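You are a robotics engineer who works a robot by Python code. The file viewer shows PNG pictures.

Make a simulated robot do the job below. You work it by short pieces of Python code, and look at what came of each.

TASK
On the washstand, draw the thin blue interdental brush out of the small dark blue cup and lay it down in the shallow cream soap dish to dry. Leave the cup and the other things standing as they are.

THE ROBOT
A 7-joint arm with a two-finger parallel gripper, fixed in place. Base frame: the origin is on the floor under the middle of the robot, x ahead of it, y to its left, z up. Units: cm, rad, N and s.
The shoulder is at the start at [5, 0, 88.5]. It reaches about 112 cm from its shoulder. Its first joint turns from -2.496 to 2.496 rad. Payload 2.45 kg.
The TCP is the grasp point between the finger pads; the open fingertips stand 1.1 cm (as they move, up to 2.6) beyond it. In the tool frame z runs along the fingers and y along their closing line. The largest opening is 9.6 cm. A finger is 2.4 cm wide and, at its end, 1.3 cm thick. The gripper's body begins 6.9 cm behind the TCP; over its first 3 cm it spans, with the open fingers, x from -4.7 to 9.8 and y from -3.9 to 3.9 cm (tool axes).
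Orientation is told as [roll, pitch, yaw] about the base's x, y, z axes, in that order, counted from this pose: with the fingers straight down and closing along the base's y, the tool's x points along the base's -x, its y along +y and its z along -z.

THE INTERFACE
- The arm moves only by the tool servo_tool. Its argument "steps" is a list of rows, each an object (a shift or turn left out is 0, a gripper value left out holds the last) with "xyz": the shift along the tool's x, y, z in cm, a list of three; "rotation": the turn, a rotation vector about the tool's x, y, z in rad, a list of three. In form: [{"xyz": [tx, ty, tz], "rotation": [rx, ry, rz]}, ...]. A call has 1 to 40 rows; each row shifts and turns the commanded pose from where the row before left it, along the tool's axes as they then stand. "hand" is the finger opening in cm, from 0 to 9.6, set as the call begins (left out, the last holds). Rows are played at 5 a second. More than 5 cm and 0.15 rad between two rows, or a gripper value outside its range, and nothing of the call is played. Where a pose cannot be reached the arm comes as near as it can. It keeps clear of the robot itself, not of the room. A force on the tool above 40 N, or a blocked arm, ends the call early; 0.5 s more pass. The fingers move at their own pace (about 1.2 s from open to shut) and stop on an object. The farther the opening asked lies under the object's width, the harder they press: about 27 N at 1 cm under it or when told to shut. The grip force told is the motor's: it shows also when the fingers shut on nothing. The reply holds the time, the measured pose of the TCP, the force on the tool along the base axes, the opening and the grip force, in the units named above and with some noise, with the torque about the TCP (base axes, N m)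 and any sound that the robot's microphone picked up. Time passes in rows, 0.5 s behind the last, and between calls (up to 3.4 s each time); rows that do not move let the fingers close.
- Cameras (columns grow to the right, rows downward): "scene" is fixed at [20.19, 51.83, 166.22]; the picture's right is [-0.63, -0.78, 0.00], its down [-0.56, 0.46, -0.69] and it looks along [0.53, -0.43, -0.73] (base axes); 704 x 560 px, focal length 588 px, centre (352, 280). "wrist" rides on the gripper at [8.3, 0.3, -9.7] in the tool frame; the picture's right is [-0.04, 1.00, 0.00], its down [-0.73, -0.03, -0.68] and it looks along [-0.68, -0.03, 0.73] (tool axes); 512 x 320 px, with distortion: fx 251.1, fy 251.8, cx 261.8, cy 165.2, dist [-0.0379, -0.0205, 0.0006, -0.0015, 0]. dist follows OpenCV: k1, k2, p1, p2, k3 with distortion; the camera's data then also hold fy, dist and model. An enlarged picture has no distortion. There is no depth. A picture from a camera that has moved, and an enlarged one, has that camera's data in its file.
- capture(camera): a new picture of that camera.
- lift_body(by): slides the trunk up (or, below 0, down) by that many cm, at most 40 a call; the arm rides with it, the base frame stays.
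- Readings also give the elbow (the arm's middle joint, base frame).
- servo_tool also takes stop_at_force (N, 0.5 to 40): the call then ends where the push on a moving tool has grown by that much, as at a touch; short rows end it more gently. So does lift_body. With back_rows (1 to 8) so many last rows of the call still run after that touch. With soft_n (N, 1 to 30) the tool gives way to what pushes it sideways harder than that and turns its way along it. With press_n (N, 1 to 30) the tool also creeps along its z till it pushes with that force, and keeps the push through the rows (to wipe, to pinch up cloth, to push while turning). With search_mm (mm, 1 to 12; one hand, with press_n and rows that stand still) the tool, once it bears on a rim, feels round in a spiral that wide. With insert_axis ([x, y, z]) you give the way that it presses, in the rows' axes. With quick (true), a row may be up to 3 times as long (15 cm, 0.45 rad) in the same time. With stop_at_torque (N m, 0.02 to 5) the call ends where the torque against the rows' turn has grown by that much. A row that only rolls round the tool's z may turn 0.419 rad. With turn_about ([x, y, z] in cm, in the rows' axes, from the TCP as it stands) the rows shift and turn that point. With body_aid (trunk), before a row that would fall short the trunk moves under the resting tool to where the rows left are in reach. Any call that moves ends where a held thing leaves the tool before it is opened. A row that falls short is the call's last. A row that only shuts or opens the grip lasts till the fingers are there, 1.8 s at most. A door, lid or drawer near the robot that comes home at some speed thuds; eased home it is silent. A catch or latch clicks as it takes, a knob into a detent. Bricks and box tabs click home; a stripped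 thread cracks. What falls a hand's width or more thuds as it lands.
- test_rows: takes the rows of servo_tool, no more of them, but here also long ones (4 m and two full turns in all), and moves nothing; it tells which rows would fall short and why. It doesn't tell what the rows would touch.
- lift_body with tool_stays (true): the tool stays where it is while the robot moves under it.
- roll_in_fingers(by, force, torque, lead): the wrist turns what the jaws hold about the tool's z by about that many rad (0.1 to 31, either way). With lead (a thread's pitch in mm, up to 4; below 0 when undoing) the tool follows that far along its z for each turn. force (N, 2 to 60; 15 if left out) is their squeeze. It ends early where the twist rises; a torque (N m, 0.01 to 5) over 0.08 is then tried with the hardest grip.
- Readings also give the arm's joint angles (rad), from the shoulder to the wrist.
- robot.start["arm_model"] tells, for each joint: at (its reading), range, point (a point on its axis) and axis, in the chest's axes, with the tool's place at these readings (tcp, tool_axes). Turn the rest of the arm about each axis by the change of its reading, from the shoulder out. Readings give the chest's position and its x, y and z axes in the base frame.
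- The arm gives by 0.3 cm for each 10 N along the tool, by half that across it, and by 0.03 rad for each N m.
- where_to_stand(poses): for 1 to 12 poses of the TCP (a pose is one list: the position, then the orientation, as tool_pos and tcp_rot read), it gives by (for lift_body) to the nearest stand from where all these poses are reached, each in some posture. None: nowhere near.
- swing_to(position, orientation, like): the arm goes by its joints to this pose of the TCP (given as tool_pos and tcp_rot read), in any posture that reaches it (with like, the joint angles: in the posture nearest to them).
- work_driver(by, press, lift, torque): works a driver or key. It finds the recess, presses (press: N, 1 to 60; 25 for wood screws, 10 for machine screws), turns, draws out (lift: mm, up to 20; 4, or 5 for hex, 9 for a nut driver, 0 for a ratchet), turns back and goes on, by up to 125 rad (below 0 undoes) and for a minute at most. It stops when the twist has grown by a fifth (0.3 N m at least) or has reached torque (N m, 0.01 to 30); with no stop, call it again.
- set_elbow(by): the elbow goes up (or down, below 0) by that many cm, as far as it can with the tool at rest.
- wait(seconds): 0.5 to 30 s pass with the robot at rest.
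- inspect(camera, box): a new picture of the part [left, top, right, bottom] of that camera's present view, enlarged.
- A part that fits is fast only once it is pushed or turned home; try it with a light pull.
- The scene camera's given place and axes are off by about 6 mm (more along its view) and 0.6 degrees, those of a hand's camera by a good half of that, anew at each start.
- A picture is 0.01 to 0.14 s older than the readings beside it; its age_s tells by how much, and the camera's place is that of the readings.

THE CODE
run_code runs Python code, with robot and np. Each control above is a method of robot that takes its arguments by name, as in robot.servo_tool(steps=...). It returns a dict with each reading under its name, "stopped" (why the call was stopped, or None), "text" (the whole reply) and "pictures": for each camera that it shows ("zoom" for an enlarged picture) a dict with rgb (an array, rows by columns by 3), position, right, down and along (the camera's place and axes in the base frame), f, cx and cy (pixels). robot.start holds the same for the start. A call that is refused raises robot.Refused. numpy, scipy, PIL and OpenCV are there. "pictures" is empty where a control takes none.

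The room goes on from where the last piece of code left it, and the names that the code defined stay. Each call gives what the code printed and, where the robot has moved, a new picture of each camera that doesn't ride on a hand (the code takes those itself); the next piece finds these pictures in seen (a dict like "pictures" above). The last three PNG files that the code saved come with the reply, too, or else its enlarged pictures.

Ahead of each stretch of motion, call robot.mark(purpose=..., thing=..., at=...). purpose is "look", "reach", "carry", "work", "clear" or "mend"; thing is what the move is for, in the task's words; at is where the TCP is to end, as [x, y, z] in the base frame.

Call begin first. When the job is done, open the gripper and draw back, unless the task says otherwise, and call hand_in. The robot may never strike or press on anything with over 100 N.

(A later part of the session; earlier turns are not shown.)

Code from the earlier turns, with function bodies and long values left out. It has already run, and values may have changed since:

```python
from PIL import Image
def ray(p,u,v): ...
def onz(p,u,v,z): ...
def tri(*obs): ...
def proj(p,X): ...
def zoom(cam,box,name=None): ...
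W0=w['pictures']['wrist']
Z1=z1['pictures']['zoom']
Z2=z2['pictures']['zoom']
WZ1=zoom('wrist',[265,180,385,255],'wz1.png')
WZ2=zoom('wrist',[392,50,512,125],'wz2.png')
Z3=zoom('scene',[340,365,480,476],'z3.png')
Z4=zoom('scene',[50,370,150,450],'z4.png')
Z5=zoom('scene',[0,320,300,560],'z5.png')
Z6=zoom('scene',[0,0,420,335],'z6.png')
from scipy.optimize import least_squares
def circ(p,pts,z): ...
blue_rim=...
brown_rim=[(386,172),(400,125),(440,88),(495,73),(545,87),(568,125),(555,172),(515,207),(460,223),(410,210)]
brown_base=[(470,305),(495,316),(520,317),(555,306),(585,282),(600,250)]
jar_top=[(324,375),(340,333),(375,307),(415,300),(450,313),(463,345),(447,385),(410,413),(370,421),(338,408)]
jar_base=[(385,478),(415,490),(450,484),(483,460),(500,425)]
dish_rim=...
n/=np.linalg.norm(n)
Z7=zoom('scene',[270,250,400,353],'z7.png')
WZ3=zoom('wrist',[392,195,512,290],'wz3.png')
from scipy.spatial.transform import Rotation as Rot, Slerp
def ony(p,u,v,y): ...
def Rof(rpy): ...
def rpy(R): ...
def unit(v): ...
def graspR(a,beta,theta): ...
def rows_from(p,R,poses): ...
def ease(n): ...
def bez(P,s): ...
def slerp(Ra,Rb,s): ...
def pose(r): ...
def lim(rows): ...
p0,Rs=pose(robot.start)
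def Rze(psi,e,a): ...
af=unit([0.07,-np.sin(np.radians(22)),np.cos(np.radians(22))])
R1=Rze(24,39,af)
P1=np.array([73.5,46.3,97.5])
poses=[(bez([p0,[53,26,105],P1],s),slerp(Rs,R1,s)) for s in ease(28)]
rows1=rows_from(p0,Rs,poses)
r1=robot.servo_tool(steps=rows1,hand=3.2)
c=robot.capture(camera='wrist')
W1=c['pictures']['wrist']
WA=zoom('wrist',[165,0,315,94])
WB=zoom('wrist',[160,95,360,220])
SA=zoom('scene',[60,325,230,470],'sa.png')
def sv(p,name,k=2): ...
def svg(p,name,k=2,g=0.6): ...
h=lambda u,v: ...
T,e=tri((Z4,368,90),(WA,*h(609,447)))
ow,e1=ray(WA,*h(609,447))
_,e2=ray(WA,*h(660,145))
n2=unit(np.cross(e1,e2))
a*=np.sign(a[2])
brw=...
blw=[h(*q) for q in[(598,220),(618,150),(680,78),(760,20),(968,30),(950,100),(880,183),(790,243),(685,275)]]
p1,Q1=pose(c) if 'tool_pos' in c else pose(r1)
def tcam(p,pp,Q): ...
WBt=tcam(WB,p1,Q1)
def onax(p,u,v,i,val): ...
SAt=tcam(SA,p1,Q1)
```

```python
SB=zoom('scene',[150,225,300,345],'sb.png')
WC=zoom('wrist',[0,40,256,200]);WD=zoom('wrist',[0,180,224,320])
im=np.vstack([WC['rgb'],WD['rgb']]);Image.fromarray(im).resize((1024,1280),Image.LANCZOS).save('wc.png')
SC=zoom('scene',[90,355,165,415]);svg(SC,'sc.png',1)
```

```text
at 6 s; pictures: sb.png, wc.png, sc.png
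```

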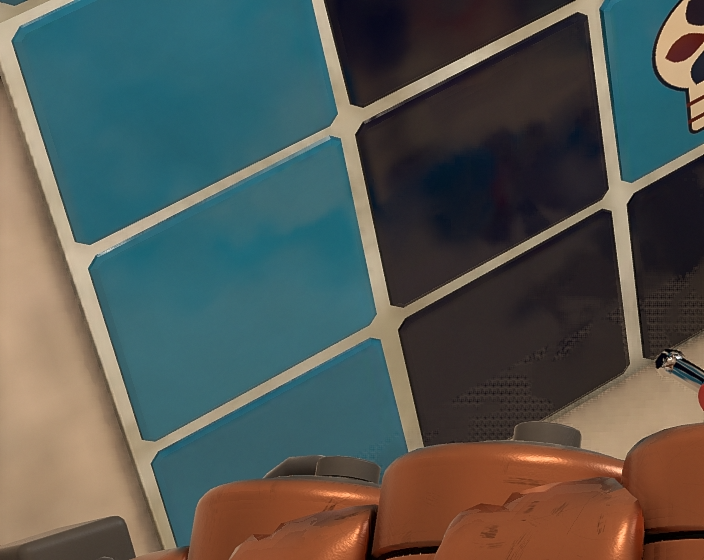

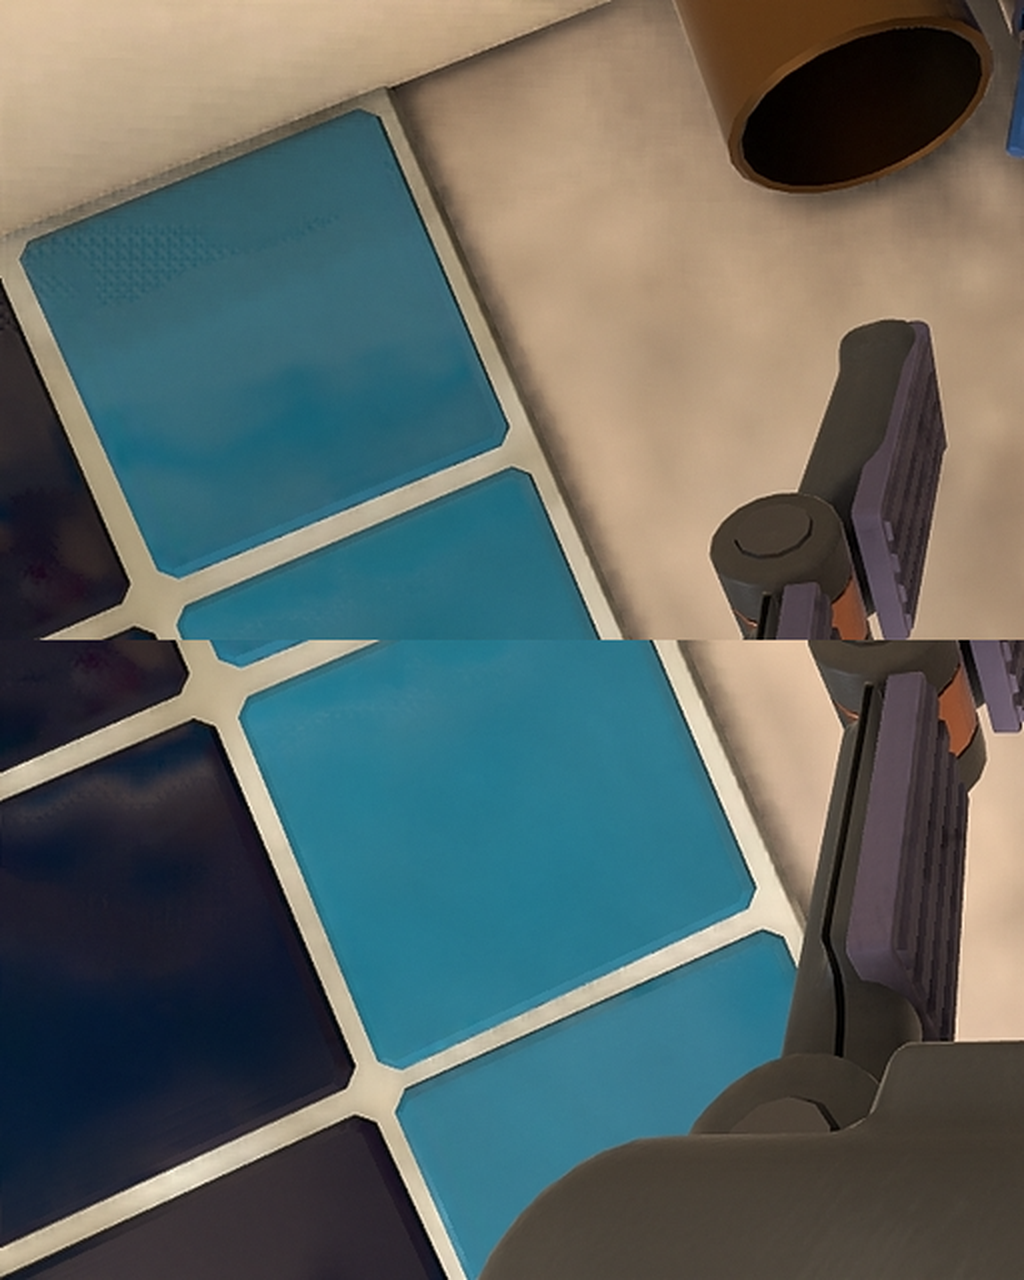

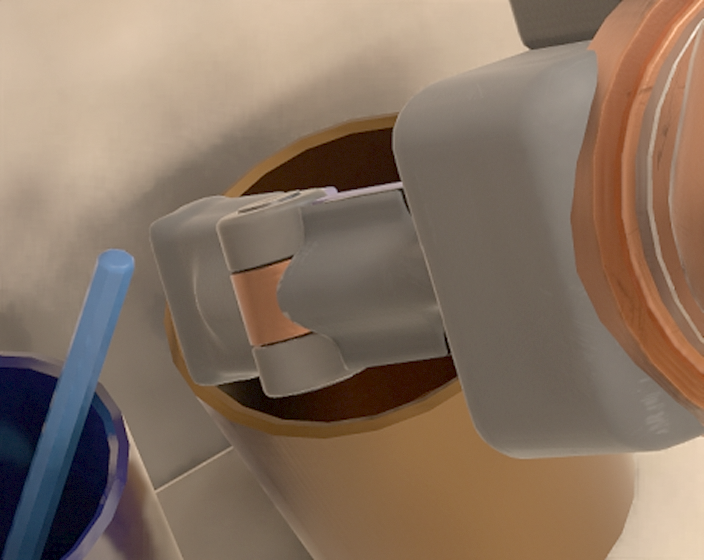

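```python
def adjS(p,x):
    q=dict(p);R=Rot.from_rotvec(x[3:6]).as_matrix();q['position']=p['position']+x[:3]
    for k in('right','down','along'):q[k]=R@p[k]
    return q
Rc_t=np.c_[WBt['right'],WBt['down'],WBt['along']]
def adjW(p,x):
    Q=np.c_[p['right'],p['down'],p['along']]@Rc_t.T
    return adjS(p,np.r_[Q@x[:3],Q@x[3:6]])
isS=lambda p:p['position'][2]>160
def adj(p,x): return adjS(p,x[:6]) if isS(p) else adjW(p,x[6:12])
pts={'corner':[(Z2,346,59),(WZ1,68,252)],'drain':[(Z3,306,319),(WZ2,236,176)],'red':[(Z7,178,328),(WZ3,342,140)],'tip':[(Z4,368,90),(WA,*h(609,447))]}
grid=[((0,0),SB,388,322),((0,1),SB,347,121),((1,0),SB,617,195),((0,0),WC,*h(155,601)),((0,0),WD,*h(214,52)),((0,1),WD,*h(376,451)),((1,0),Z7,65,94),((2,0),WZ3,305,262),((3,0),WZ3,138,266),((0,0),Z6,391,516)]
# identify wrist crossings
for uv in[(305,262),(138,266),(456,259)]:print(onax(WZ3,*uv,0,85.7))
print(onax(SB,388,322,0,85.7),onax(SB,617,195,0,85.7),onax(Z7,65,94,0,85.7),onax(SB,347,121,0,85.7))
print(tri((SB,388,322),(WC,*h(155,601))),tri((SB,347,121),(WD,*h(376,451))))
```

```text
[85.7  16.2  90.93]
[85.7   5.5  91.02]
[85.7  25.75 90.88]
[85.7  25.12 91.3 ] [85.7  14.94 91.48] [85.7  14.91 91.36] [ 85.7   25.01 101.45]
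(array([85.48, 24.61, 90.82]), [0.6558180618659628, 0.6558180618659826]) (array([ 85.23,  24.58, 101.34]), [0.6313984746017661, 0.6313984746017507])
at 6 s; pictures: none, as the robot has not moved
```

```python
grid=[((0,0),SB,388,322),((0,1),SB,347,121),((1,0),SB,617,195),((0,0),WC,*h(155,601)),((0,0),WD,*h(214,52)),((0,1),WD,*h(376,451)),((1,0),Z7,65,93),((1,0),WZ3,305,262),((2,0),WZ3,138,266),((0,0),WZ3,456,259)]
dishw=[(165,195),(190,147),(240,117),(310,105),(370,113),(410,135),(423,165),(400,208),(345,241),(275,254),(200,240)]
circs={'brown':[(Z1,brown_rim),(WA,brw)],'blue':[(Z4,blue_rim),(WA,blw)],'dish':[(Z2,dish_rim),(WZ1,dishw)]}
init={'corner':[86,-22,80.5],'drain':[56.7,10,68],'red':[77.7,16,87],'tip':[84.6,49.8,88.6],'brown':[83,46.4,87,3.3],'blue':[83.5,53.5,86.5,2.7],'dish':[76.5,-12.4,83,5.7]}
pads=[((353,97),(1,-1,0)),((664,85),(1,1,0)),((380,275),(-1,-1,0)),((657,265),(-1,1,0)),((287,378),(1,-1,1)),((727,365),(1,1,1)),((326,553),(-1,-1,1)),((711,542),(-1,1,1))]
def unpack(x):
    i=12;d={}
    for k,v in init.items():d[k]=x[i:i+len(v)];i+=len(v)
    return d
init['grid']=[85.5,25,91,10.2,0];init['pad']=[1.2,1.66,2.25,1.8,-2.1,2.65,-2.65];init['dp']=[0]*18
views=[W0['position'],W1['position']]
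def adj2(p,x,d):
    q=adj(p,x)
    if not isS(p):
        j=int(np.argmin([np.linalg.norm(p['position']-v) for v in views]));q=adjS(q,d['dp'][6*j:6*j+6])
    return q
def res(x):
    d=unpack(x);r=[x[:3]/0.6,x[3:6]/0.008,x[6:9]/0.3,x[9:12]/0.005,d['dp']/np.tile([.04]*3+[.0015]*3,3)]
    def rp(p,X,uv,s,fix=False): 
        q=adj(p,x) if fix else adj2(p,x,d)
        r.append((proj(q,X)-uv)/p['f']/s)
    for k,obs in pts.items():
        for p,u,v in obs: rp(p,d[k],(u,v),(0.0007 if isS(p) else 0.0015)*(2 if k in('corner','red') else 1))
    g=d['grid']
    for (i,j),p,u,v in grid: rp(p,[g[0]+g[4]*i*g[3],g[1]-i*g[3],g[2]+j*g[3]],(u,v),0.0007 if isS(p) else 0.0015)
    r.append([g[4]/0.02])
    for k,obs in circs.items():
        for p,l in obs:
            q=adj2(p,x,d);cc=d[k]
            r.append([(np.linalg.norm(onz(q,u,v,cc[2])[:2]-cc[:2])-cc[3])/0.12 for u,v in l])
    pd=d['pad']
    for uv,(sx,sy,b) in pads: rp(WB,p1+Q1@[sx*pd[0],sy*pd[1+2*b],pd[2+2*b]],h(*uv),0.004,True)
    r.append([(pd[0]-1.17)/0.04,(pd[1]-1.66)/0.05])
    rp(WB,p1+Q1@[1.35,-pd[5],pd[6]],h(129,395),0.005,True);rp(WB,p1+Q1@[1.35,pd[5],pd[6]],h(884,371),0.005,True)
    rp(SC,p1+Q1@[-1.35,pd[5],pd[6]],(268,202),0.001)
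    rp(SC,p1+Q1@[0,2.95,pd[2]-0.15],(172,308),0.0015)
    return np.concatenate([np.ravel(v) for v in r])
x0=np.r_[np.zeros(12),np.concatenate([np.array(v,float) for v in init.values()])]
sol=least_squares(res,x0,x_scale='jac');X=sol.x;D=unpack(X)
sd=unpack(np.sqrt(np.diag(np.linalg.inv(sol.jac.T@sol.jac))))
print(sol.cost,len(sol.fun),np.abs(sol.fun).max());print(X[:3],np.degrees(X[3:6]),X[6:9],np.degrees(X[9:12]))
for k in D:print(k,D[k],sd[k])
A=lambda p:adj2(p,X,D)
def plane(p,u1,u2): return unit(np.cross(ray(p,*u1)[1],ray(p,*u2)[1]))
a=unit(np.cross(plane(A(Z4),(368,90),(288,343)),plane(A(WA),h(609,447),h(660,145))));a*=np.sign(a[2]);print('axis',a)
for z in(79.5,80,80.5):print(z,circ(A(Z1),brown_base,z)[0],circ(A(Z1),jar_base,z)[0],onz(A(Z1),400,238,z),onz(A(WC),*h(560,19),z))
for z in(85,85.5,86):print(circ(A(Z1),jar_top,z)[0])
print('rack shelf corner',tri((A(Z5),31,154),(A(W1),*h(918,580))),'loop',tri((A(Z5),62,165),(A(W1),*h(740,175))))
```

```text
43.759326890606474 159 5.341858525563728
[ 0.29  0.03 -0.22] [ 0.02  0.78 -0.15] [-0.23  0.05  0.05] [-0.17  0.63 -0.34]
corner [ 84.55 -21.44  80.54] [0.34 0.18 0.38]
drain [55.71 10.53 68.43] [0.16 0.12 0.29]
red [76.71 16.31 86.89] [0.21 0.14 0.26]
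tip [82.31 49.64 89.51] [0.25 0.11 0.21]
brown [80.62 46.45 88.15  3.16] [0.23 0.11 0.22 0.03]
blue [81.9  53.36 86.76  2.68] [0.25 0.13 0.22 0.03]
dish [ 74.93 -11.93  83.3    5.56] [0.18 0.09 0.27 0.03]
grid [84.3  25.26 91.   10.05 -0.01] [0.19 0.08 0.22 0.04 0.01]
pad [ 1.16  1.65  2.21  1.79 -2.09  2.95 -2.46] [0.02 0.03 0.27 0.03 0.24 0.05 0.25]
dp [ 0.   -0.   -0.01  0.    0.   -0.    0.   -0.01  0.02 -0.    0.   -0.
 -0.   -0.    0.    0.    0.   -0.  ] [0.04 0.04 0.04 0.   0.   0.   0.04 0.04 0.04 0.   0.   0.   0.04 0.04
 0.04 0.   0.   0.  ]
axis [ 0.06 -0.55  0.83]
79.5 [81.57 46.45  2.76] [76.79 52.31  2.26] [85.29 49.99 79.5 ] [85.98 39.87 79.5 ]
80 [81.22 46.48  2.75] [76.47 52.3   2.25] [84.91 50.   80.  ] [85.31 40.02 80.  ]
80.5 [80.87 46.51  2.73] [76.14 52.3   2.24] [84.54 50.01 80.5 ] [84.65 40.16 80.5 ]
[76.74 52.29  2.34]
[76.39 52.28  2.33]
[76.04 52.28  2.31]
rack shelf corner (array([ 73.89,  56.1 , 108.91]), [2.365470311371751, 2.36547031137175]) loop (array([82.84, 58.59, 95.3 ]), [0.1463653112949379, 0.14636531129493946])
at 6 s; pictures: none, as the robot has not moved
```

```python
print([(i,round(v,1)) for i,v in enumerate(sol.fun) if abs(v)>1.5])
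for drop in (0,2,4):
    keep=np.ones(len(sol.fun),bool)
    if drop==2: keep[-4:-2]=False
    if drop==4: keep[-4:]=False
    s2=least_squares(lambda x:res(x)[keep],X,x_scale='jac');d2=unpack(s2.x);sd=unpack(np.sqrt(np.diag(np.linalg.inv(s2.jac.T@s2.jac))))
    print(drop,s2.cost,s2.x[:3],np.degrees(s2.x[3:6]),s2.x[6:9],np.degrees(s2.x[9:12]))
    for k in('tip','brown','blue','dish','grid','pad','corner'):print('  ',k,d2[k],sd[k])
    q=adjS(SC,s2.x[:6]);pd=d2['pad']
    print(proj(q,p1+Q1@[-1.35,pd[5],pd[6]]),proj(q,p1+Q1@[1.35,pd[5],pd[6]]),proj(q,p1+Q1@[0,2.95,pd[2]-.15]))
```

```text
[(4, np.float64(1.7)), (10, np.float64(2.2)), (57, np.float64(-1.6)), (60, np.float64(-5.3)), (64, np.float64(4.0))]
0 43.759326890606474 [ 0.29  0.03 -0.22] [ 0.02  0.78 -0.15] [-0.23  0.05  0.05] [-0.17  0.63 -0.34]
   tip [82.31 49.64 89.51] [0.25 0.11 0.21]
   brown [80.62 46.45 88.15  3.16] [0.23 0.11 0.22 0.03]
   blue [81.9  53.36 86.76  2.68] [0.25 0.13 0.22 0.03]
   dish [ 74.93 -11.93  83.3    5.56] [0.18 0.09 0.27 0.03]
   grid [84.3  25.26 91.   10.05 -0.01] [0.19 0.08 0.22 0.04 0.01]
   pad [ 1.16  1.65  2.21  1.79 -2.09  2.95 -2.46] [0.02 0.03 0.27 0.03 0.24 0.05 0.25]
   corner [ 84.55 -21.44  80.54] [0.34 0.18 0.38]
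[271.99 199.07] [325.88 384.47] [167.16 304.91]
2 42.67594574683279 [ 0.27  0.2  -0.28] [-0.03  0.74 -0.21] [-0.27  0.05  0.03] [-0.21  0.67 -0.35]
   tip [82.34 49.66 89.51] [0.25 0.12 0.22]
   brown [80.65 46.47 88.16  3.16] [0.23 0.11 0.22 0.03]
   blue [81.93 53.39 86.77  2.68] [0.25 0.14 0.23 0.03]
   dish [ 74.93 -11.92  83.32   5.56] [0.18 0.09 0.27 0.03]
   grid [84.32 25.28 91.01 10.05 -0.01] [0.19 0.08 0.23 0.04 0.01]
   pad [ 1.15  1.64  2.16  1.78 -2.13  2.92 -2.53] [0.02 0.03 0.29 0.03 0.25 0.06 0.26]
   corner [ 84.52 -21.42  80.57] [0.34 0.18 0.38]
[280.59 196.83] [334.54 382.32] [172.44 304.09]
4 42.402945086766344 [ 0.21  0.27 -0.32] [-0.05  0.74 -0.22] [-0.21  0.05  0.06] [-0.2   0.71 -0.34]
   tip [82.3  49.69 89.45] [0.28 0.13 0.24]
   brown [80.6  46.5  88.09  3.16] [0.26 0.12 0.24 0.03]
   blue [81.88 53.43 86.7   2.68] [0.28 0.15 0.25 0.03]
   dish [ 74.89 -11.92  83.24   5.57] [0.19 0.09 0.29 0.03]
   grid [84.29 25.3  90.93 10.05 -0.01] [0.2  0.09 0.25 0.04 0.01]
   pad [ 1.16  1.66  2.28  1.8  -2.04  2.95 -2.43] [0.03 0.03 0.35 0.04 0.29 0.08 0.31]
   corner [ 84.49 -21.43  80.49] [0.35 0.18 0.4 ]
[275.61 191.39] [329.48 376.71] [168.79 298.18]
at 6 s; pictures: none, as the robot has not moved
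```

```python
grid=[g for g in grid if not(g[1] is WZ3 and g[2]==305)]
sol=least_squares(res,X,x_scale='jac');X=sol.x;D=unpack(X);print(sol.cost,{k:D[k] for k in('tip','brown','blue','dish','grid','corner')})
def boxpts(xr,yr,zr,st=0.15):
    g=[np.linspace(a_,b_,max(2,int(abs(b_-a_)/st)+1)) for a_,b_ in(xr,yr,zr)]
    P=np.stack(np.meshgrid(*g,indexing='ij'),-1)
    m=np.ones(P.shape[:3],bool);m[1:-1,1:-1,1:-1]=False
    return P[m]
F=boxpts((-1.2,1.2),(0,1.3),(-2.1,2.3),0.16)
F[:,1]*=np.interp(F[:,2],[-2.1,1.0],[2.0/1.3,1])
F=np.vstack([F,boxpts((-1.4,1.4),(0.2,2.35),(-3.6,-1.5),0.4)])
BODY=np.vstack([boxpts((-4.7,3),(-3.9,3.9),(-14,-6.9),0.8),boxpts((6.5,10.2),(-1.4,1.9),(-12.8,-8.3),0.8)])
def cupd(P,c,solid=False):
    r=np.hypot(P[:,0]-c[0],P[:,1]-c[1]);dr=np.maximum(r-c[3],0) if solid else np.maximum(np.abs(r-(c[3]-.12))-.12,0)
    return np.hypot(dr,np.maximum(P[:,2]-c[2],0)).min()
WALL=84.45
def clear(p,R,w):
    P=np.vstack([F+[0,w/2,0],(F+[0,w/2,0])*[1,-1,1],BODY])@R.T+p
    return np.array([cupd(P,D['brown']),cupd(P,D['blue']),cupd(P,[76,52.3,86.1,2.35],True),WALL-P[:,0].max()])
T=D['tip'];B=T-9.8*a
def lean(l): return unit([a[0]*np.sin(np.radians(l))/0.55,-np.sin(np.radians(l)),np.cos(np.radians(l))])
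print(B,np.degrees(np.arcsin(-a[1])))
for psi,e in[(24,40),(15,40),(8,37),(15,30)]:
  for l in(33,28,22):
    af=lean(l);R=Rze(psi,e,af);yT=(T-B)@R[:,1];w=2*(abs(yT)+0.62);dt=R.T@-af
    out=[]
    for off in(-0.6,-0.3,0,0.3,0.6):
        perp=np.array([dt[2],0,-dt[0]])
        best=None
        for ov in np.arange(0.6,3,0.1):
            Tt=np.array([1.17,0,2.25])-ov*dt+off*perp;Tt[1]=yT
            p=T-R@Tt;cl=clear(p,R,w)
            if cl.min()<0.3:break
            best=(off,round(ov,1),round(min((1.17-Tt[0])/dt[0],(2.25-Tt[2])/dt[2]),2),int(cl.argmin()))
        out.append(tuple(float(v) for v in best) if best else None)
    print(psi,e,l,'w',round(w,1),out)
```

```text
22.303094867283683 {'tip': array([82.37, 49.65, 89.46]), 'brown': array([80.68, 46.45, 88.1 ,  3.17]), 'blue': array([81.96, 53.38, 86.7 ,  2.69]), 'dish': array([ 74.88, -11.92,  83.38,   5.56]), 'grid': array([84.31, 25.22, 90.99, 10.06, -0.01]), 'corner': array([ 84.48, -21.41,  80.64])}
[81.82 55.01 81.28] 33.19748925983946
24 40 33 w 1.3 [(-0.6, 0.6, -0.07, 0.0), None, None, None, None]
24 40 28 w 3.0 [(-0.6, 0.6, -0.05, 0.0), None, None, None, None]
24 40 22 w 5.1 [(-0.6, 0.7, 0.06, 0.0), (-0.3, 0.6, 0.28, 0.0), None, None, None]
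15 40 33 w 1.3 [(-0.6, 0.6, -0.19, 0.0), None, None, None, None]
15 40 28 w 3.0 [(-0.6, 0.6, -0.15, 0.0), None, None, None, None]
15 40 22 w 5.0 [(-0.6, 0.7, -0.02, 0.0), (-0.3, 0.7, 0.34, 0.0), None, None, None]
8 37 33 w 1.3 [(-0.6, 0.6, -0.38, 0.0), None, None, None, None]
8 37 28 w 3.0 [(-0.6, 0.7, -0.22, 0.0), None, None, None, None]
8 37 22 w 5.0 [(-0.6, 0.7, -0.17, 0.0), None, None, None, None]
15 30 33 w 1.3 [None, None, None, None, None]
15 30 28 w 3.0 [(-0.6, 0.6, -0.42, 0.0), None, None, None, None]
15 30 22 w 5.1 [(-0.6, 0.7, -0.3, 0.0), (-0.3, 0.6, 0.1, 0.0), None, None, None]
at 6 s; pictures: none, as the robot has not moved
```

```python
BODY=np.vstack([boxpts((-2.9,2.9),(-3.9,3.9),(-14,-6.9),0.8),boxpts((-4.7,-2.9),(-2.5,2.5),(-14,-8.5),0.8),boxpts((6.5,10.2),(-1.4,1.9),(-12.8,-8.3),0.8)])
def evalg(R,w,yT,dt,cmin):
    best=None
    for xT in np.arange(-0.9,1.0,0.2):
        lo,hi=-1.5,2.3
        if clear(T-R@[xT,yT,hi],R,w).min()<cmin:continue
        for _ in range(7):
            m=(lo+hi)/2
            if clear(T-R@[xT,yT,m],R,w).min()>=cmin:hi=m
            else:lo=m
        ov=min((1.17-xT)/dt[0],(2.25-hi)/max(dt[2],1e-3))
        if best is None or ov>best[0]:best=(ov,xT,hi)
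    return best
for beta in(60,75,90,105,115,125,135,145,155):
    s=f'{beta}: '
    for theta in(25,32,40,50,60):
        R=graspR(a,beta,theta)@np.diag([-1,-1,1]);dt=R.T@-a
        b=evalg(R,1.2,-0.05,dt,0.2)
        if b:
            p=T-R@[b[1],0,b[2]];wc=p-21.2*R[:,2]
            s+=f'| t{theta} ov{b[0]:.2f} x{b[1]:.1f} z{b[2]:.1f} r{np.hypot(wc[0]-5,wc[1]):.1f} wall{clear(p,R,1.2)[3]:.1f}'
        else:s+=f'| t{theta} - '
    print(s)
```

```text
60: | t25 ov0.34 x-0.1 z1.9 r81.0 wall0.2| t32 ov0.19 x-0.1 z2.1 r79.8 wall0.3| t40 ov0.17 x0.1 z2.1 r78.8 wall0.2| t50 ov0.20 x0.3 z2.1 r78.1 wall0.2| t60 ov0.43 x0.5 z2.0 r77.9 wall0.2
75: | t25 ov0.40 x0.3 z1.9 r79.6 wall0.2| t32 ov0.33 x0.3 z2.0 r77.8 wall0.3| t40 ov0.36 x0.5 z2.0 r76.3 wall0.2| t50 ov0.48 x0.7 z1.9 r75.0 wall0.2| t60 ov0.49 x0.7 z2.0 r74.1 wall0.5
90: | t25 ov0.31 x0.3 z2.0 r78.4 wall0.4| t32 ov0.29 x0.5 z2.0 r76.5 wall0.3| t40 ov0.28 x0.7 z2.0 r74.6 wall0.2| t50 ov0.34 x0.9 z2.0 r72.7 wall0.3| t60 ov0.31 x0.9 z2.1 r71.3 wall0.6
105: | t25 ov0.08 x-0.5 z2.2 r77.2 wall0.8| t32 ov0.05 x0.1 z2.2 r75.5 wall0.3| t40 ov-0.07 x0.3 z2.3 r73.3 wall0.3| t50 - | t60 - 
115: | t25 - | t32 - | t40 - | t50 - | t60 - 
125: | t25 - | t32 - | t40 - | t50 - | t60 - 
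135: | t25 - | t32 - | t40 - | t50 - | t60 - 
145: | t25 - | t32 - | t40 - | t50 - | t60 - 
155: | t25 - | t32 - | t40 - | t50 - | t60 -
at 6 s; pictures: none, as the robot has not moved
```

```python
af=lean(14);Rg=Rze(16,35,af);print(Rg.T,Rg.T@-af)
e2=unit(np.cross(a,np.cross([0,0,1],a)));Tedge=T-0.3*e2
Pc=Tedge-Rg@[1.17-0.45,-1.62+0.3,2.25-0.45]
print('contact pose',Pc,clear(Pc,Rg,3.24),'corner',Pc+Rg@[1.17,-1.62,2.25])
P2=Pc-3.5*Rg[:,2];print(P2,clear(P2,Rg,3.24))
poses=[(bez([p1,P2],s),slerp(Q1,Rg,s)) for s in ease(8)]
print(np.min([clear(*q,3.24) for q in poses],0))
rows=rows_from(p1,Q1,poses)
t=robot.test_rows(steps=rows+rows_from(P2,Rg,[(Pc,Rg),(Pc+[-.3,3.2,0],Rg),(Pc+[-.3,2,9],Rg)]));print(t['text'])
robot.mark(purpose='reach',thing='thin blue interdental brush',at=[float(v) for v in P2])
r2=robot.servo_tool(steps=rows);print(r2['text'])
c2=robot.capture(camera='wrist');W2=c2['pictures']['wrist'];print(c2.keys())
u,v=proj(adjW(W2,X[6:12]),T);print(u,v)
WE=zoom('wrist',[140,35,380,185]);svg(WE,'we.png');svg(W2,'w2.png')
SD=zoom('scene',[55,360,165,448]);svg(SD,'sd.png',1)
```

```text
[[-0.61  0.13 -0.78]
 [-0.1   0.96  0.24]
 [ 0.79  0.23 -0.57]] [ 0.81 -0.    0.59]
contact pose [81.28 50.17 91.21] [0.29 2.36 4.9  0.34] corner [82.5  49.27 88.61]
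[78.52 49.38 93.22] [2.56 4.67 5.38 3.09]
[2.56 4.67 5.38 3.09]
every row is in reach
clock: 7.9
tool_pos: [78.41, 49.46, 93.37]
tcp_rot: [0.407, -0.903, -0.215]
ft_force: [-0.1, 0.1, -0.2]
moment: [0.0, 0.03, -0.03]
gripper_width: 3.24
grip_force: 0.0
joint angles: [-0.108, 0.447, -0.405, 0.072, -0.597, 0.244, 1.295]
elbow: [43.06, 26.74, 111.9]
joints allow a turn about the tool's z of: [2.094, -4.363]
trunk travel left (down, up): [-54.5, 9.5]
chest position: [-0.05, 0.13, 97.05]
chest axes: [[1.0, -0.0001, 0.0], [0.0001, 1.0, -0.0003], [0.0, 0.0003, 1.0]]
dict_keys(['stopped', 'text', 'taken', 'pictures'])
243.1357632860749 92.10991103187514
at 8 s; pictures: scene, we.png, w2.png, sd.png
```

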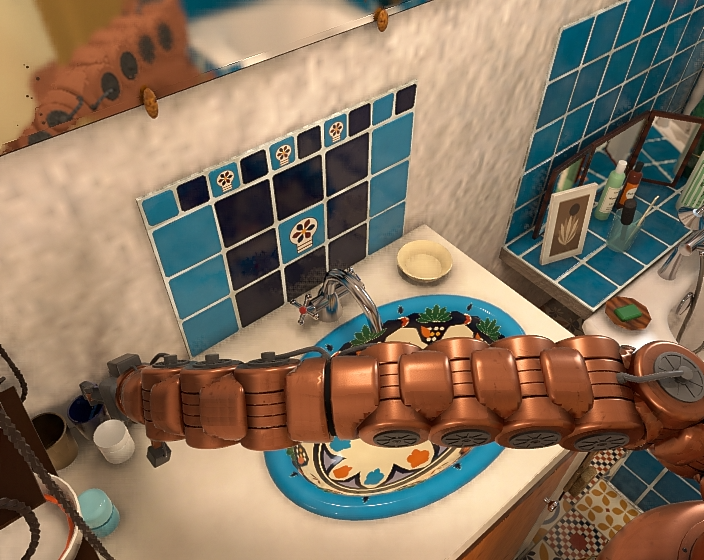

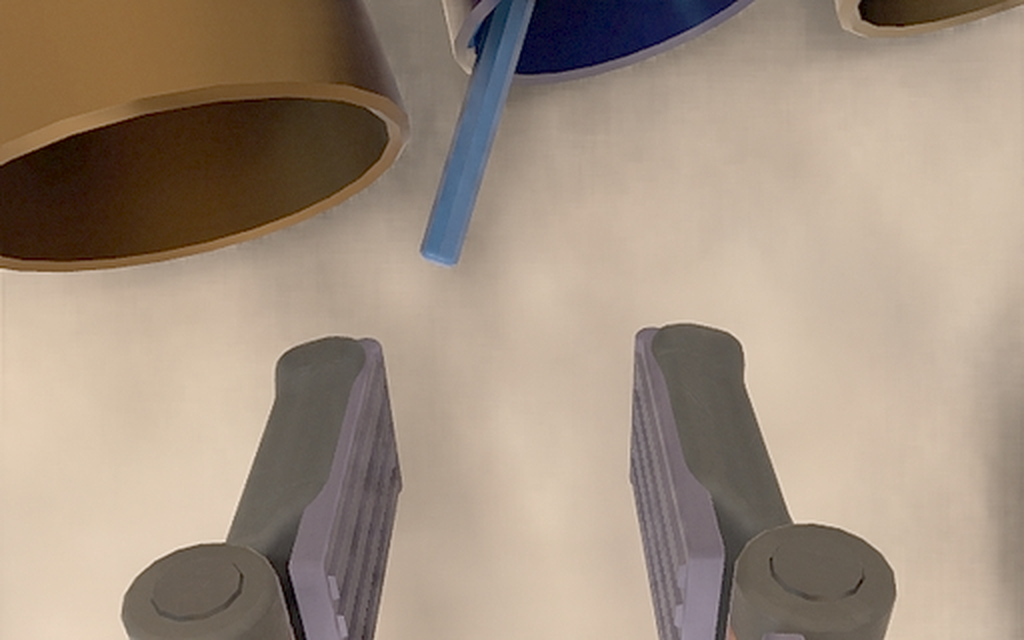

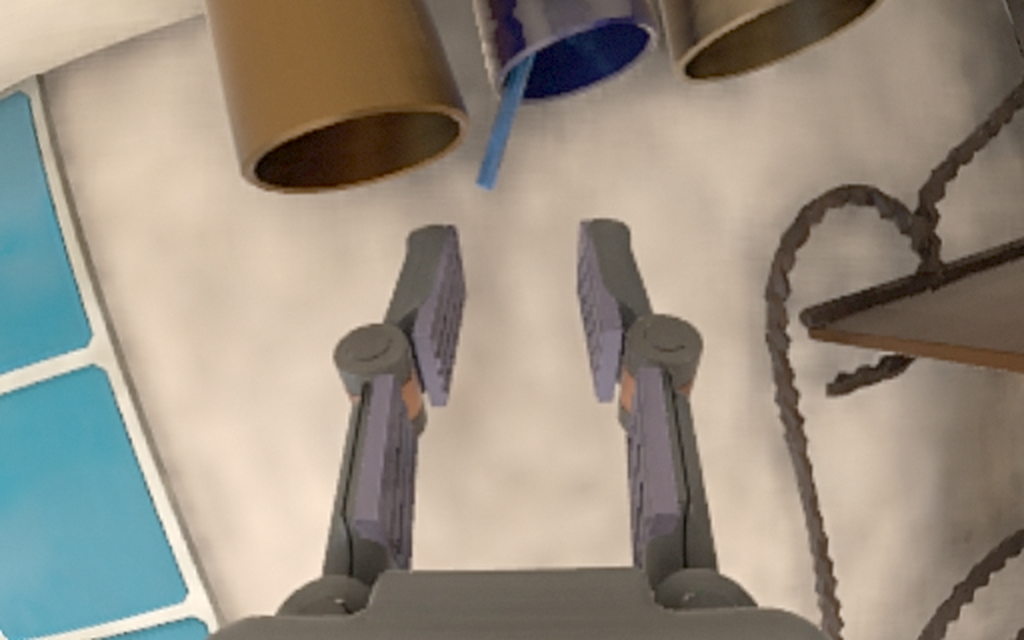

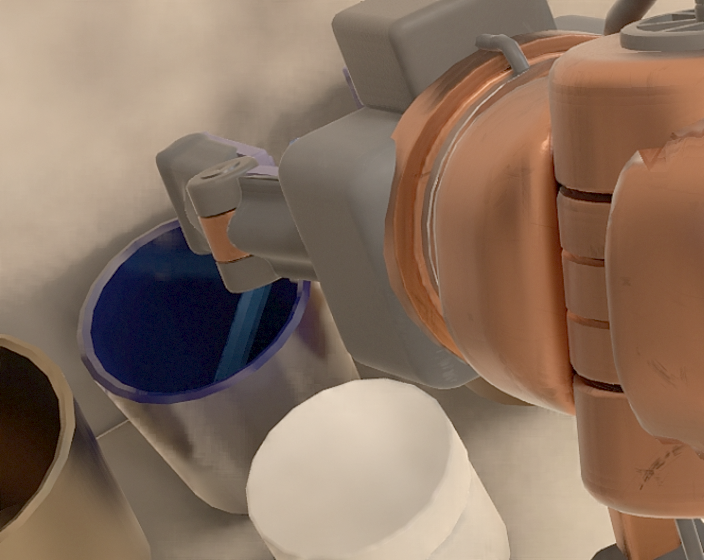

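```python
p2,Q2=pose(r2);views.append(W2['position'])
pts['tip'].append((WE,*h(439,255)))
circs['brown'].append((WE,[h(*q) for q in[(409,130),(395,160),(330,208),(220,250),(100,270),(30,271),(385,97),(310,84),(190,90),(70,116)]]))
circs['blue'].append((WE,[h(*q) for q in[(453,52),(466,71),(550,81),(630,63),(700,34),(745,7)]]))
sol=least_squares(res,X,x_scale='jac');X=sol.x;D=unpack(X);sd=unpack(np.sqrt(np.diag(np.linalg.inv(sol.jac.T@sol.jac))))
print(sol.cost,X[6:9],np.degrees(X[9:12]))
for k in('tip','brown','blue','dish','grid','corner','pad'):print(k,D[k],sd[k])
T=D['tip']
print('wrist only',tri((A(WA),*h(609,447)),(A(WE),*h(439,255))))
print('wall',onz(A(W2),*h(195,15),80.7),onz(A(WC),*h(560,19),80.7),onz(A(Z1),400,238,80.7))
print('shelf corner',tri((A(W1),*h(773,210)),(A(W2),*h(812,335))),'scroll',tri((A(W1),*h(800,251)),(A(W2),*h(830,388))))
for k in range(4):
    cc=robot.capture(camera='wrist');q=cc['pictures']['wrist'];Q=np.c_[q['right'],q['down'],q['along']]@Rc_t.T
    print(q['position']-Q@WBt['position'],np.degrees(Rot.from_matrix(Rg.T@Q).as_rotvec()))
Image.fromarray(W0['rgb'][100:260,100:420]).resize((1280,640),Image.LANCZOS).save('w0c.png')
```

```text
25.763837008441598 [-0.23  0.05  0.  ] [-0.18  0.68 -0.34]
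tip [82.29 49.62 89.52] [0.2  0.08 0.15]
brown [80.54 46.42 88.2   3.18] [0.19 0.08 0.16 0.03]
blue [81.84 53.34 86.8   2.68] [0.2  0.1  0.16 0.03]
dish [ 74.85 -11.93  83.39   5.56] [0.17 0.09 0.22 0.03]
grid [84.29 25.2  91.   10.06 -0.01] [0.16 0.08 0.18 0.03 0.01]
corner [ 84.46 -21.41  80.64] [0.34 0.18 0.33]
pad [ 1.16  1.65  2.17  1.79 -2.13  2.95 -2.5 ] [0.02 0.03 0.24 0.03 0.22 0.04 0.22]
wrist only (array([82.31, 49.62, 89.51]), [0.00281333977312124, 0.0028133397731360996])
wall [84.29 41.67 80.7 ] [84.36 40.19 80.7 ] [84.36 50.   80.7 ]
shelf corner (array([82.56, 59.35, 97.36]), [0.017187769731104783, 0.01718776973110654]) scroll (array([82.91, 59.89, 99.58]), [0.033785419879267614, 0.03378541987925983])
[78.62 49.34 93.45] [-0.22 -0.26 -0.11]
[78.62 49.34 93.45] [-0.22 -0.26 -0.11]
[78.62 49.34 93.45] [-0.22 -0.26 -0.11]
[78.62 49.34 93.45] [-0.22 -0.26 -0.11]
at 8 s; pictures: w0c.png
```

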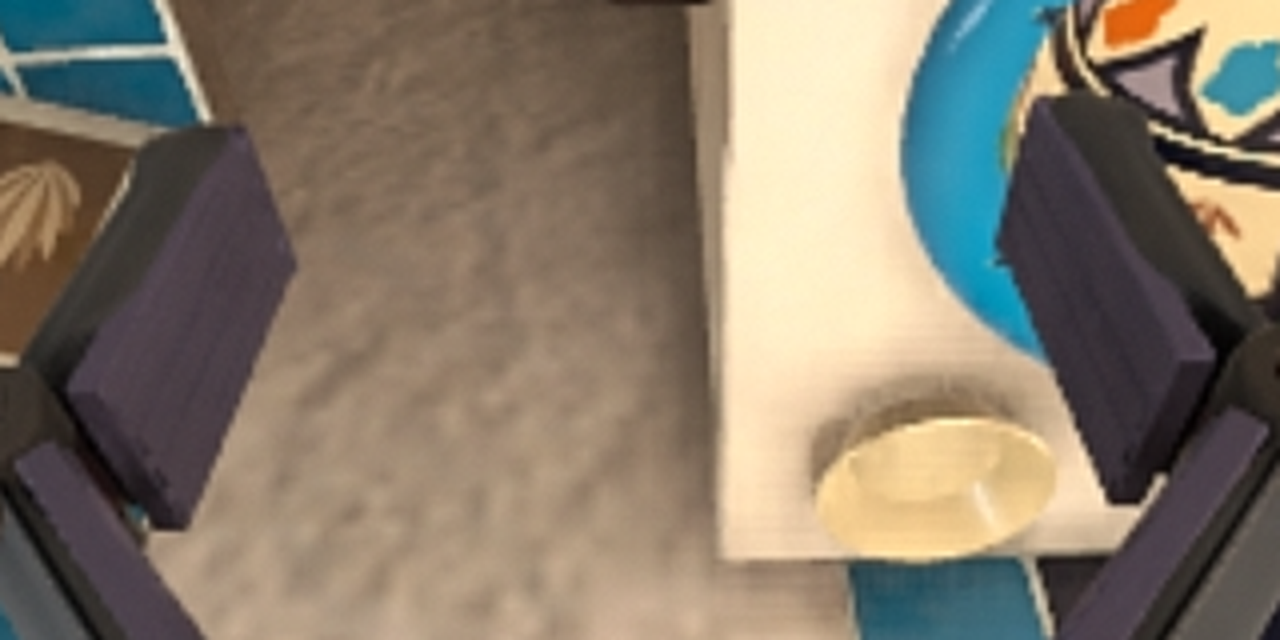

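```python
def toolpose(q):
    Q=np.c_[q['right'],q['down'],q['along']]@Rc_t.T
    U,_,V=np.linalg.svd(Q);Q=U@V
    return q['position']-Q@WBt['position'],Q
def intool(q): return tcam(adjW(q,X[6:12]),*toolpose(q))
W0t=intool(W0)
q4=lambda u,v:((u+.5)/4-.5+100,(v+.5)/4-.5+100)
for uv,y,x in[((245,125),-4.8,1.16),((1038,97),4.8,1.16),((298,266),-4.8,-1.16),((997,243),4.8,-1.16)]:
    print(onax(W0t,*q4(*uv),1,y),onax(W0t,*q4(*uv),0,x))
print(toolpose(W2)[0],toolpose(WE)[0],D['dp'][12:15])
pc,Qc=toolpose(WE);pc=pc+D['dp'][12:15]
print('tip in tool',Qc.T@(T-pc))
WALL=84.35
Tedge=T-0.3*e2
for dx,dz in[(0.45,0.45),(0.5,0.4),(0.45,0.35),(0.4,0.4)]:
    Pc=Tedge-Qc@[1.17-dx,-1.62+0.3,2.25-dz]
    print(dx,dz,Pc,clear(Pc,Qc,3.24),Qc.T@(Pc-pc))
```

```text
[ 1.36 -4.8   0.45] [ 1.16 -4.95  0.75]
[1.42 4.8  0.42] [1.16 4.97 0.81]
[-1.02 -4.8   0.51] [-1.16 -4.88  0.67]
[-0.99  4.8   0.52] [-1.16  4.89  0.72]
[78.62 49.34 93.45] [78.62 49.34 93.45] [ 0.01  0.01 -0.01]
tip in tool [ 0.9  -1.08  5.19]
0.45 0.45 [81.19 50.13 91.26] [0.23 2.32 4.89 0.31] [ 0.27 -0.04  3.45]
0.5 0.4 [81.12 50.13 91.25] [0.24 2.31 4.84 0.38] [ 0.32 -0.04  3.4 ]
0.45 0.35 [81.11 50.11 91.32] [0.31 2.37 4.89 0.39] [ 0.27 -0.04  3.35]
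0.4 0.4 [81.18 50.11 91.33] [0.3  2.38 4.94 0.32] [ 0.22 -0.04  3.4 ]
at 8 s; pictures: none, as the robot has not moved
```

```python
Pc=Tedge-Qc@[1.17-0.5,-1.62+0.32,2.25-0.35]
rows=rows_from(pc,Qc,[(bez([pc,Pc],s),Qc) for s in ease(9)])
robot.mark(purpose='reach',thing='thin blue interdental brush',at=[float(v) for v in Pc])
r3=robot.servo_tool(steps=rows,stop_at_force=3);print(r3['text'])
W3=robot.capture(camera='wrist')['pictures']['wrist']
WF=zoom('wrist',[170,55,330,155]);svg(WF,'wf.png');svg(W3,'w3.png')
print(Pc,toolpose(WF)[0],proj(adjW(WF,X[6:12]),T)*2+.5,proj(intool(WF),Qc.T@(T-Pc))*2+.5)
SD=zoom('scene',[55,360,165,448]);svg(SD,'sd.png',1)
```

```text
clock: 10.3
tool_pos: [80.9, 50.23, 91.04]
tcp_rot: [0.407, -0.901, -0.215]
ft_force: [0.4, -0.9, 0.5]
moment: [0.01, 0.02, 0.01]
gripper_width: 3.24
grip_force: 0.0
joint angles: [-0.195, 0.503, -0.335, 0.019, -0.649, 0.262, 1.185]
elbow: [45.03, 27.99, 108.14]
joints allow a turn about the tool's z of: [2.094, -4.189]
trunk travel left (down, up): [-54.5, 9.5]
chest position: [-0.05, 0.14, 97.05]
chest axes: [[1.0, 0.0, 0.0], [0.0, 1.0, -0.0003], [0.0, 0.0003, 1.0]]
[81.09 50.1  91.28] [81.07 50.24 91.1 ] [446.37 480.59] [456.81 455.84]
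at 10 s; pictures: scene, wf.png, w3.png, sd.png
```

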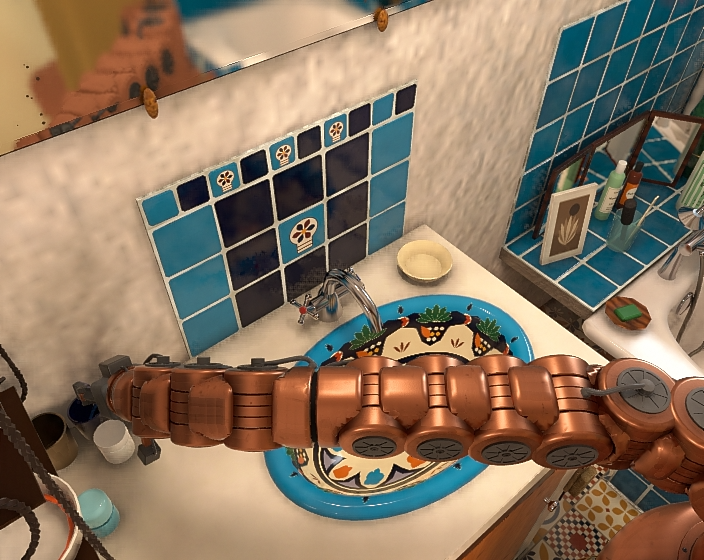

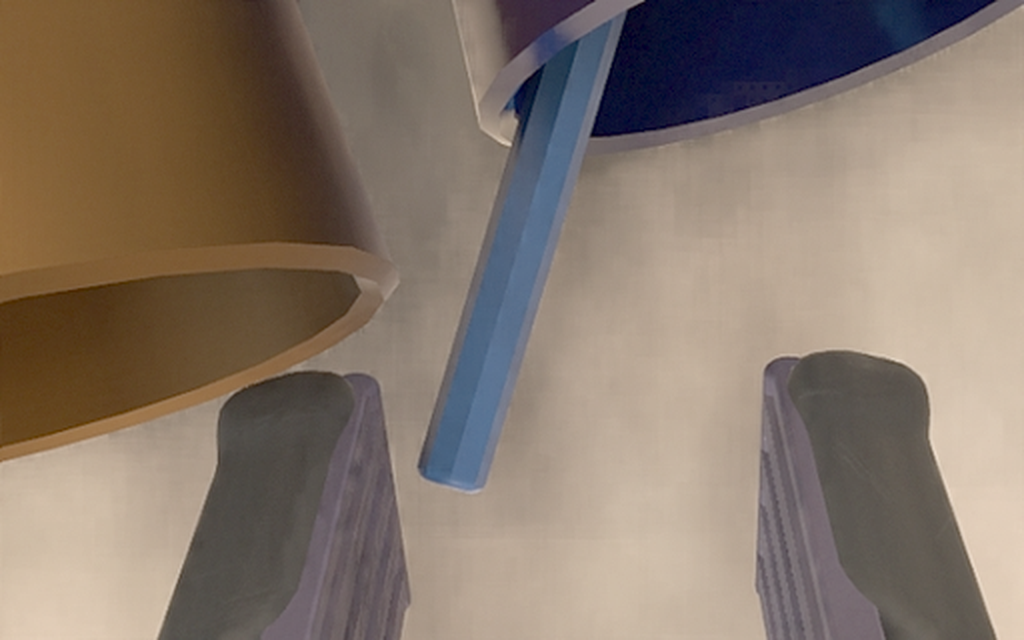

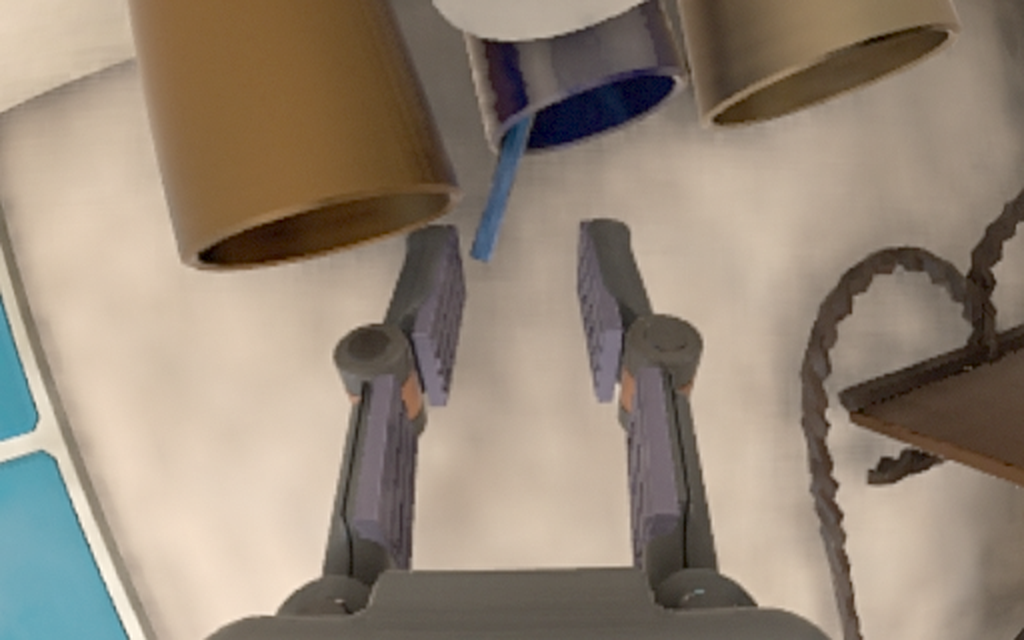

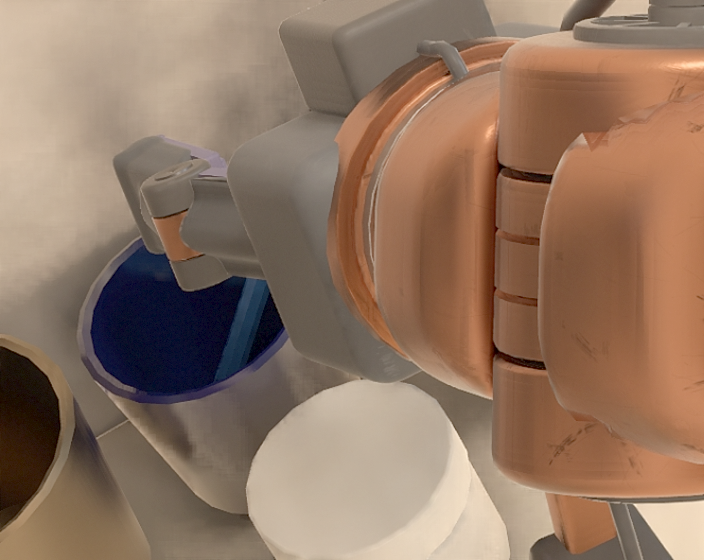

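```python
pc,Qc=toolpose(WF);pc=pc+[0,-0.05,0.02]
B=T-9.8*a;cy=Qc[:,1];hd=unit([cy[0],cy[1],0]);sh=((B-pc)@cy-0.3)/(hd@cy);print(sh)
dn=-unit(af-(af@cy)*cy)
Pp=pc+hd*sh+0.5*dn
path=[pc,pc+hd*0.9+[0,0,0.2],pc+hd*sh+[0,0,0.05],Pp]
poses=[(bez(path,s),Qc) for s in ease(8)]
for q in poses:print(q[0],clear(*q,3.24))
Bt=Qc.T@(B-Pp);print('B in tool',Bt,'tip',Bt+9.8*(Qc.T@-dn))
robot.mark(purpose='reach',thing='thin blue interdental brush',at=[float(v) for v in Pp])
r4=robot.servo_tool(steps=rows_from(pc,Qc,poses),stop_at_force=4);print(r4['text'])
W4=robot.capture(camera='wrist')['pictures']['wrist']
WG=zoom('wrist',[150,45,370,183]);svg(WG,'wg.png');svg(W4,'w4.png')
SD=zoom('scene',[55,360,165,448]);svg(SD,'sd.png',1)
```

```text
1.9304445787847613
[81.06 50.31 91.14] [0.1  2.11 4.7  0.45]
[81.02 50.62 91.19] [0.07 1.98 4.72 0.48]
[80.97 51.05 91.2 ] [0.04 1.83 4.65 0.53]
[80.92 51.5  91.15] [0.19 1.67 4.46 0.58]
[80.88 51.88 91.03] [0.33 1.45 4.25 0.62]
[80.86 52.11 90.86] [0.39 1.23 4.06 0.64]
[80.85 52.21 90.7 ] [0.37 1.05 3.91 0.65]
[80.85 52.23 90.63] [0.35 0.98 3.86 0.65]
B in tool [7.11 0.3  6.64] tip [-0.8   0.3   0.87]
clock: 12.4
tool_pos: [80.51, 52.34, 90.6]
tcp_rot: [0.407, -0.904, -0.218]
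ft_force: [0.3, -0.3, 0.3]
moment: [-0.02, 0.01, 0.0]
gripper_width: 3.24
grip_force: 0.1
joint angles: [-0.279, 0.532, -0.297, -0.016, -0.665, 0.283, 1.131]
elbow: [44.65, 29.85, 106.09]
joints allow a turn about the tool's z of: [2.269, -4.189]
trunk travel left (down, up): [-54.5, 9.5]
chest position: [-0.05, 0.14, 97.05]
chest axes: [[1.0, 0.0, 0.0], [0.0, 1.0, -0.0003], [0.0, 0.0003, 1.0]]
at 12 s; pictures: scene, wg.png, w4.png, sd.png
```

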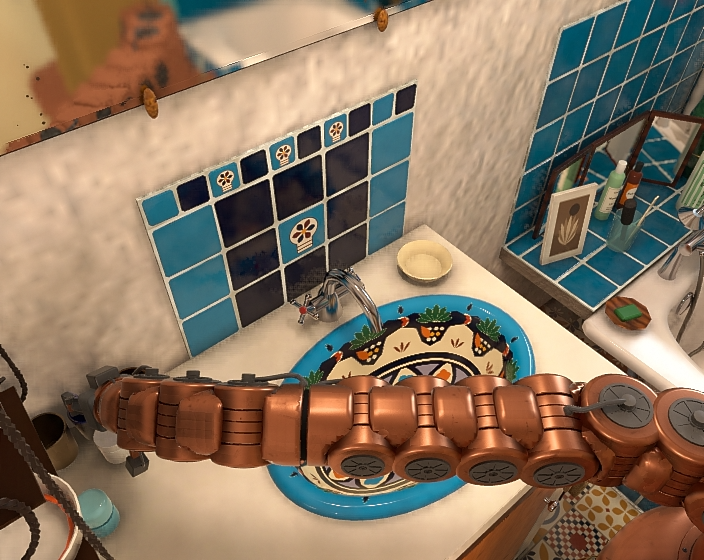

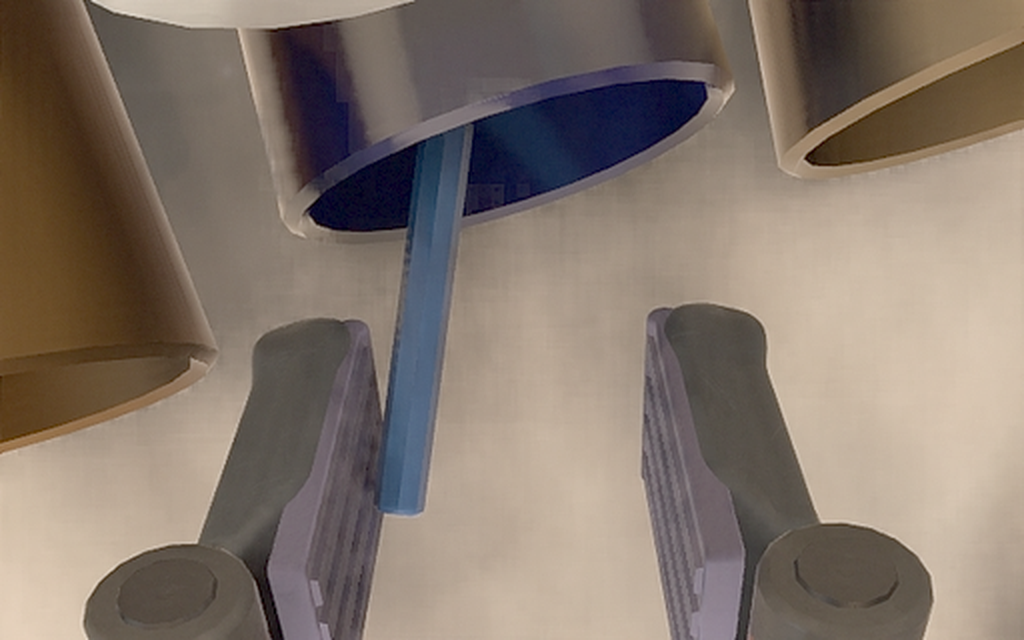

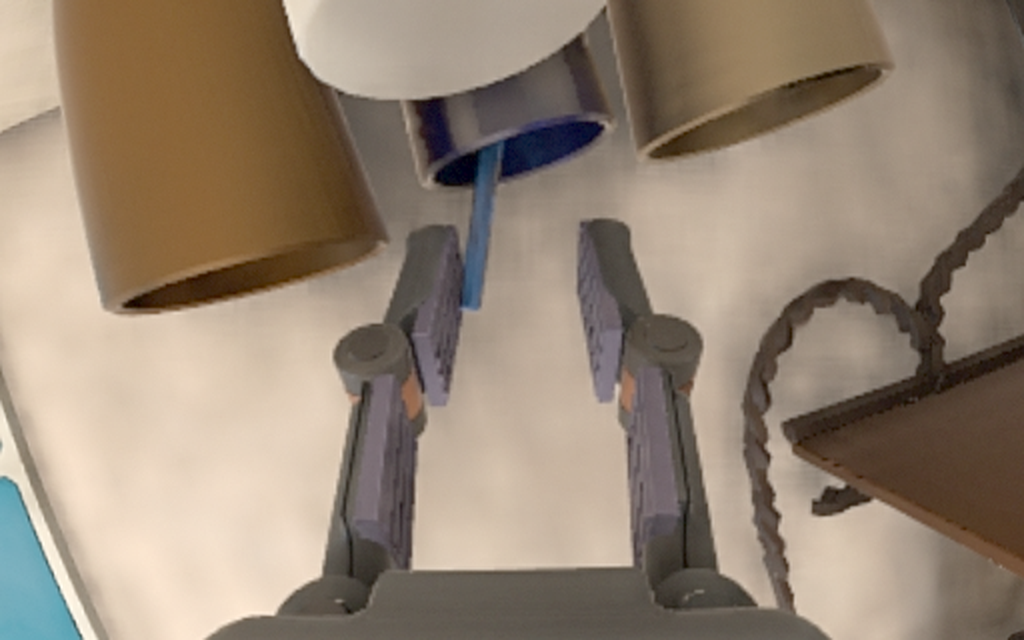

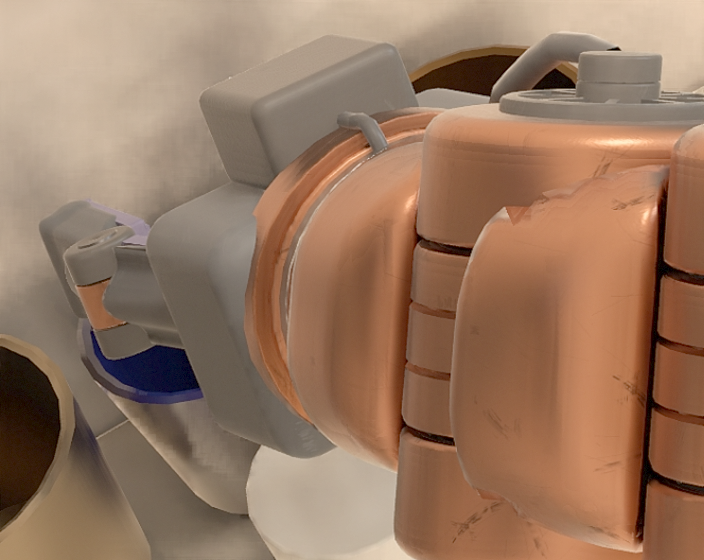

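```python
def bluewidth(p,rowsl):
    im=p['rgb'].astype(float);s=(im[...,2]-im[...,0])/(im.sum(-1)+1);out=[]
    for v in rowsl:
        l=s[v-2:v+3].mean(0);i=int(np.argmax(l));out.append((v,i,np.round(l[max(0,i-40):i+40:2]*100).astype(int)))
    return out
WH=zoom('wrist',[195,110,281,164]);svg(WH,'wh.png')
Gt=intool(WG)
for y in(-1.25,-1.3,-1.35,-1.4):print(onax(Gt,*h(402,514),1,y))
pc,Qc=toolpose(WG);print(pc,Qc.T@(B-pc))
o_,d_=ray(A(WF),*h(452,478));print('dist WF',(T-o_)@WF['along'],WF['f'],WH['f'])
Image.fromarray((255*(WF['rgb'][170:270,150:310]/255.)**0.6).astype(np.uint8)).resize((960,600),Image.LANCZOS).save('wf2.png')
```

```text
[-0.13 -1.25  0.2 ]
[-0.39 -1.3   0.52]
[-0.65 -1.35  0.84]
[-0.91 -1.4   1.15]
[80.82 52.32 90.61] [7.08 0.22 6.62]
dist WF 13.661133298449728 792.4 1489.0
at 12 s; pictures: wh.png, wf2.png
```

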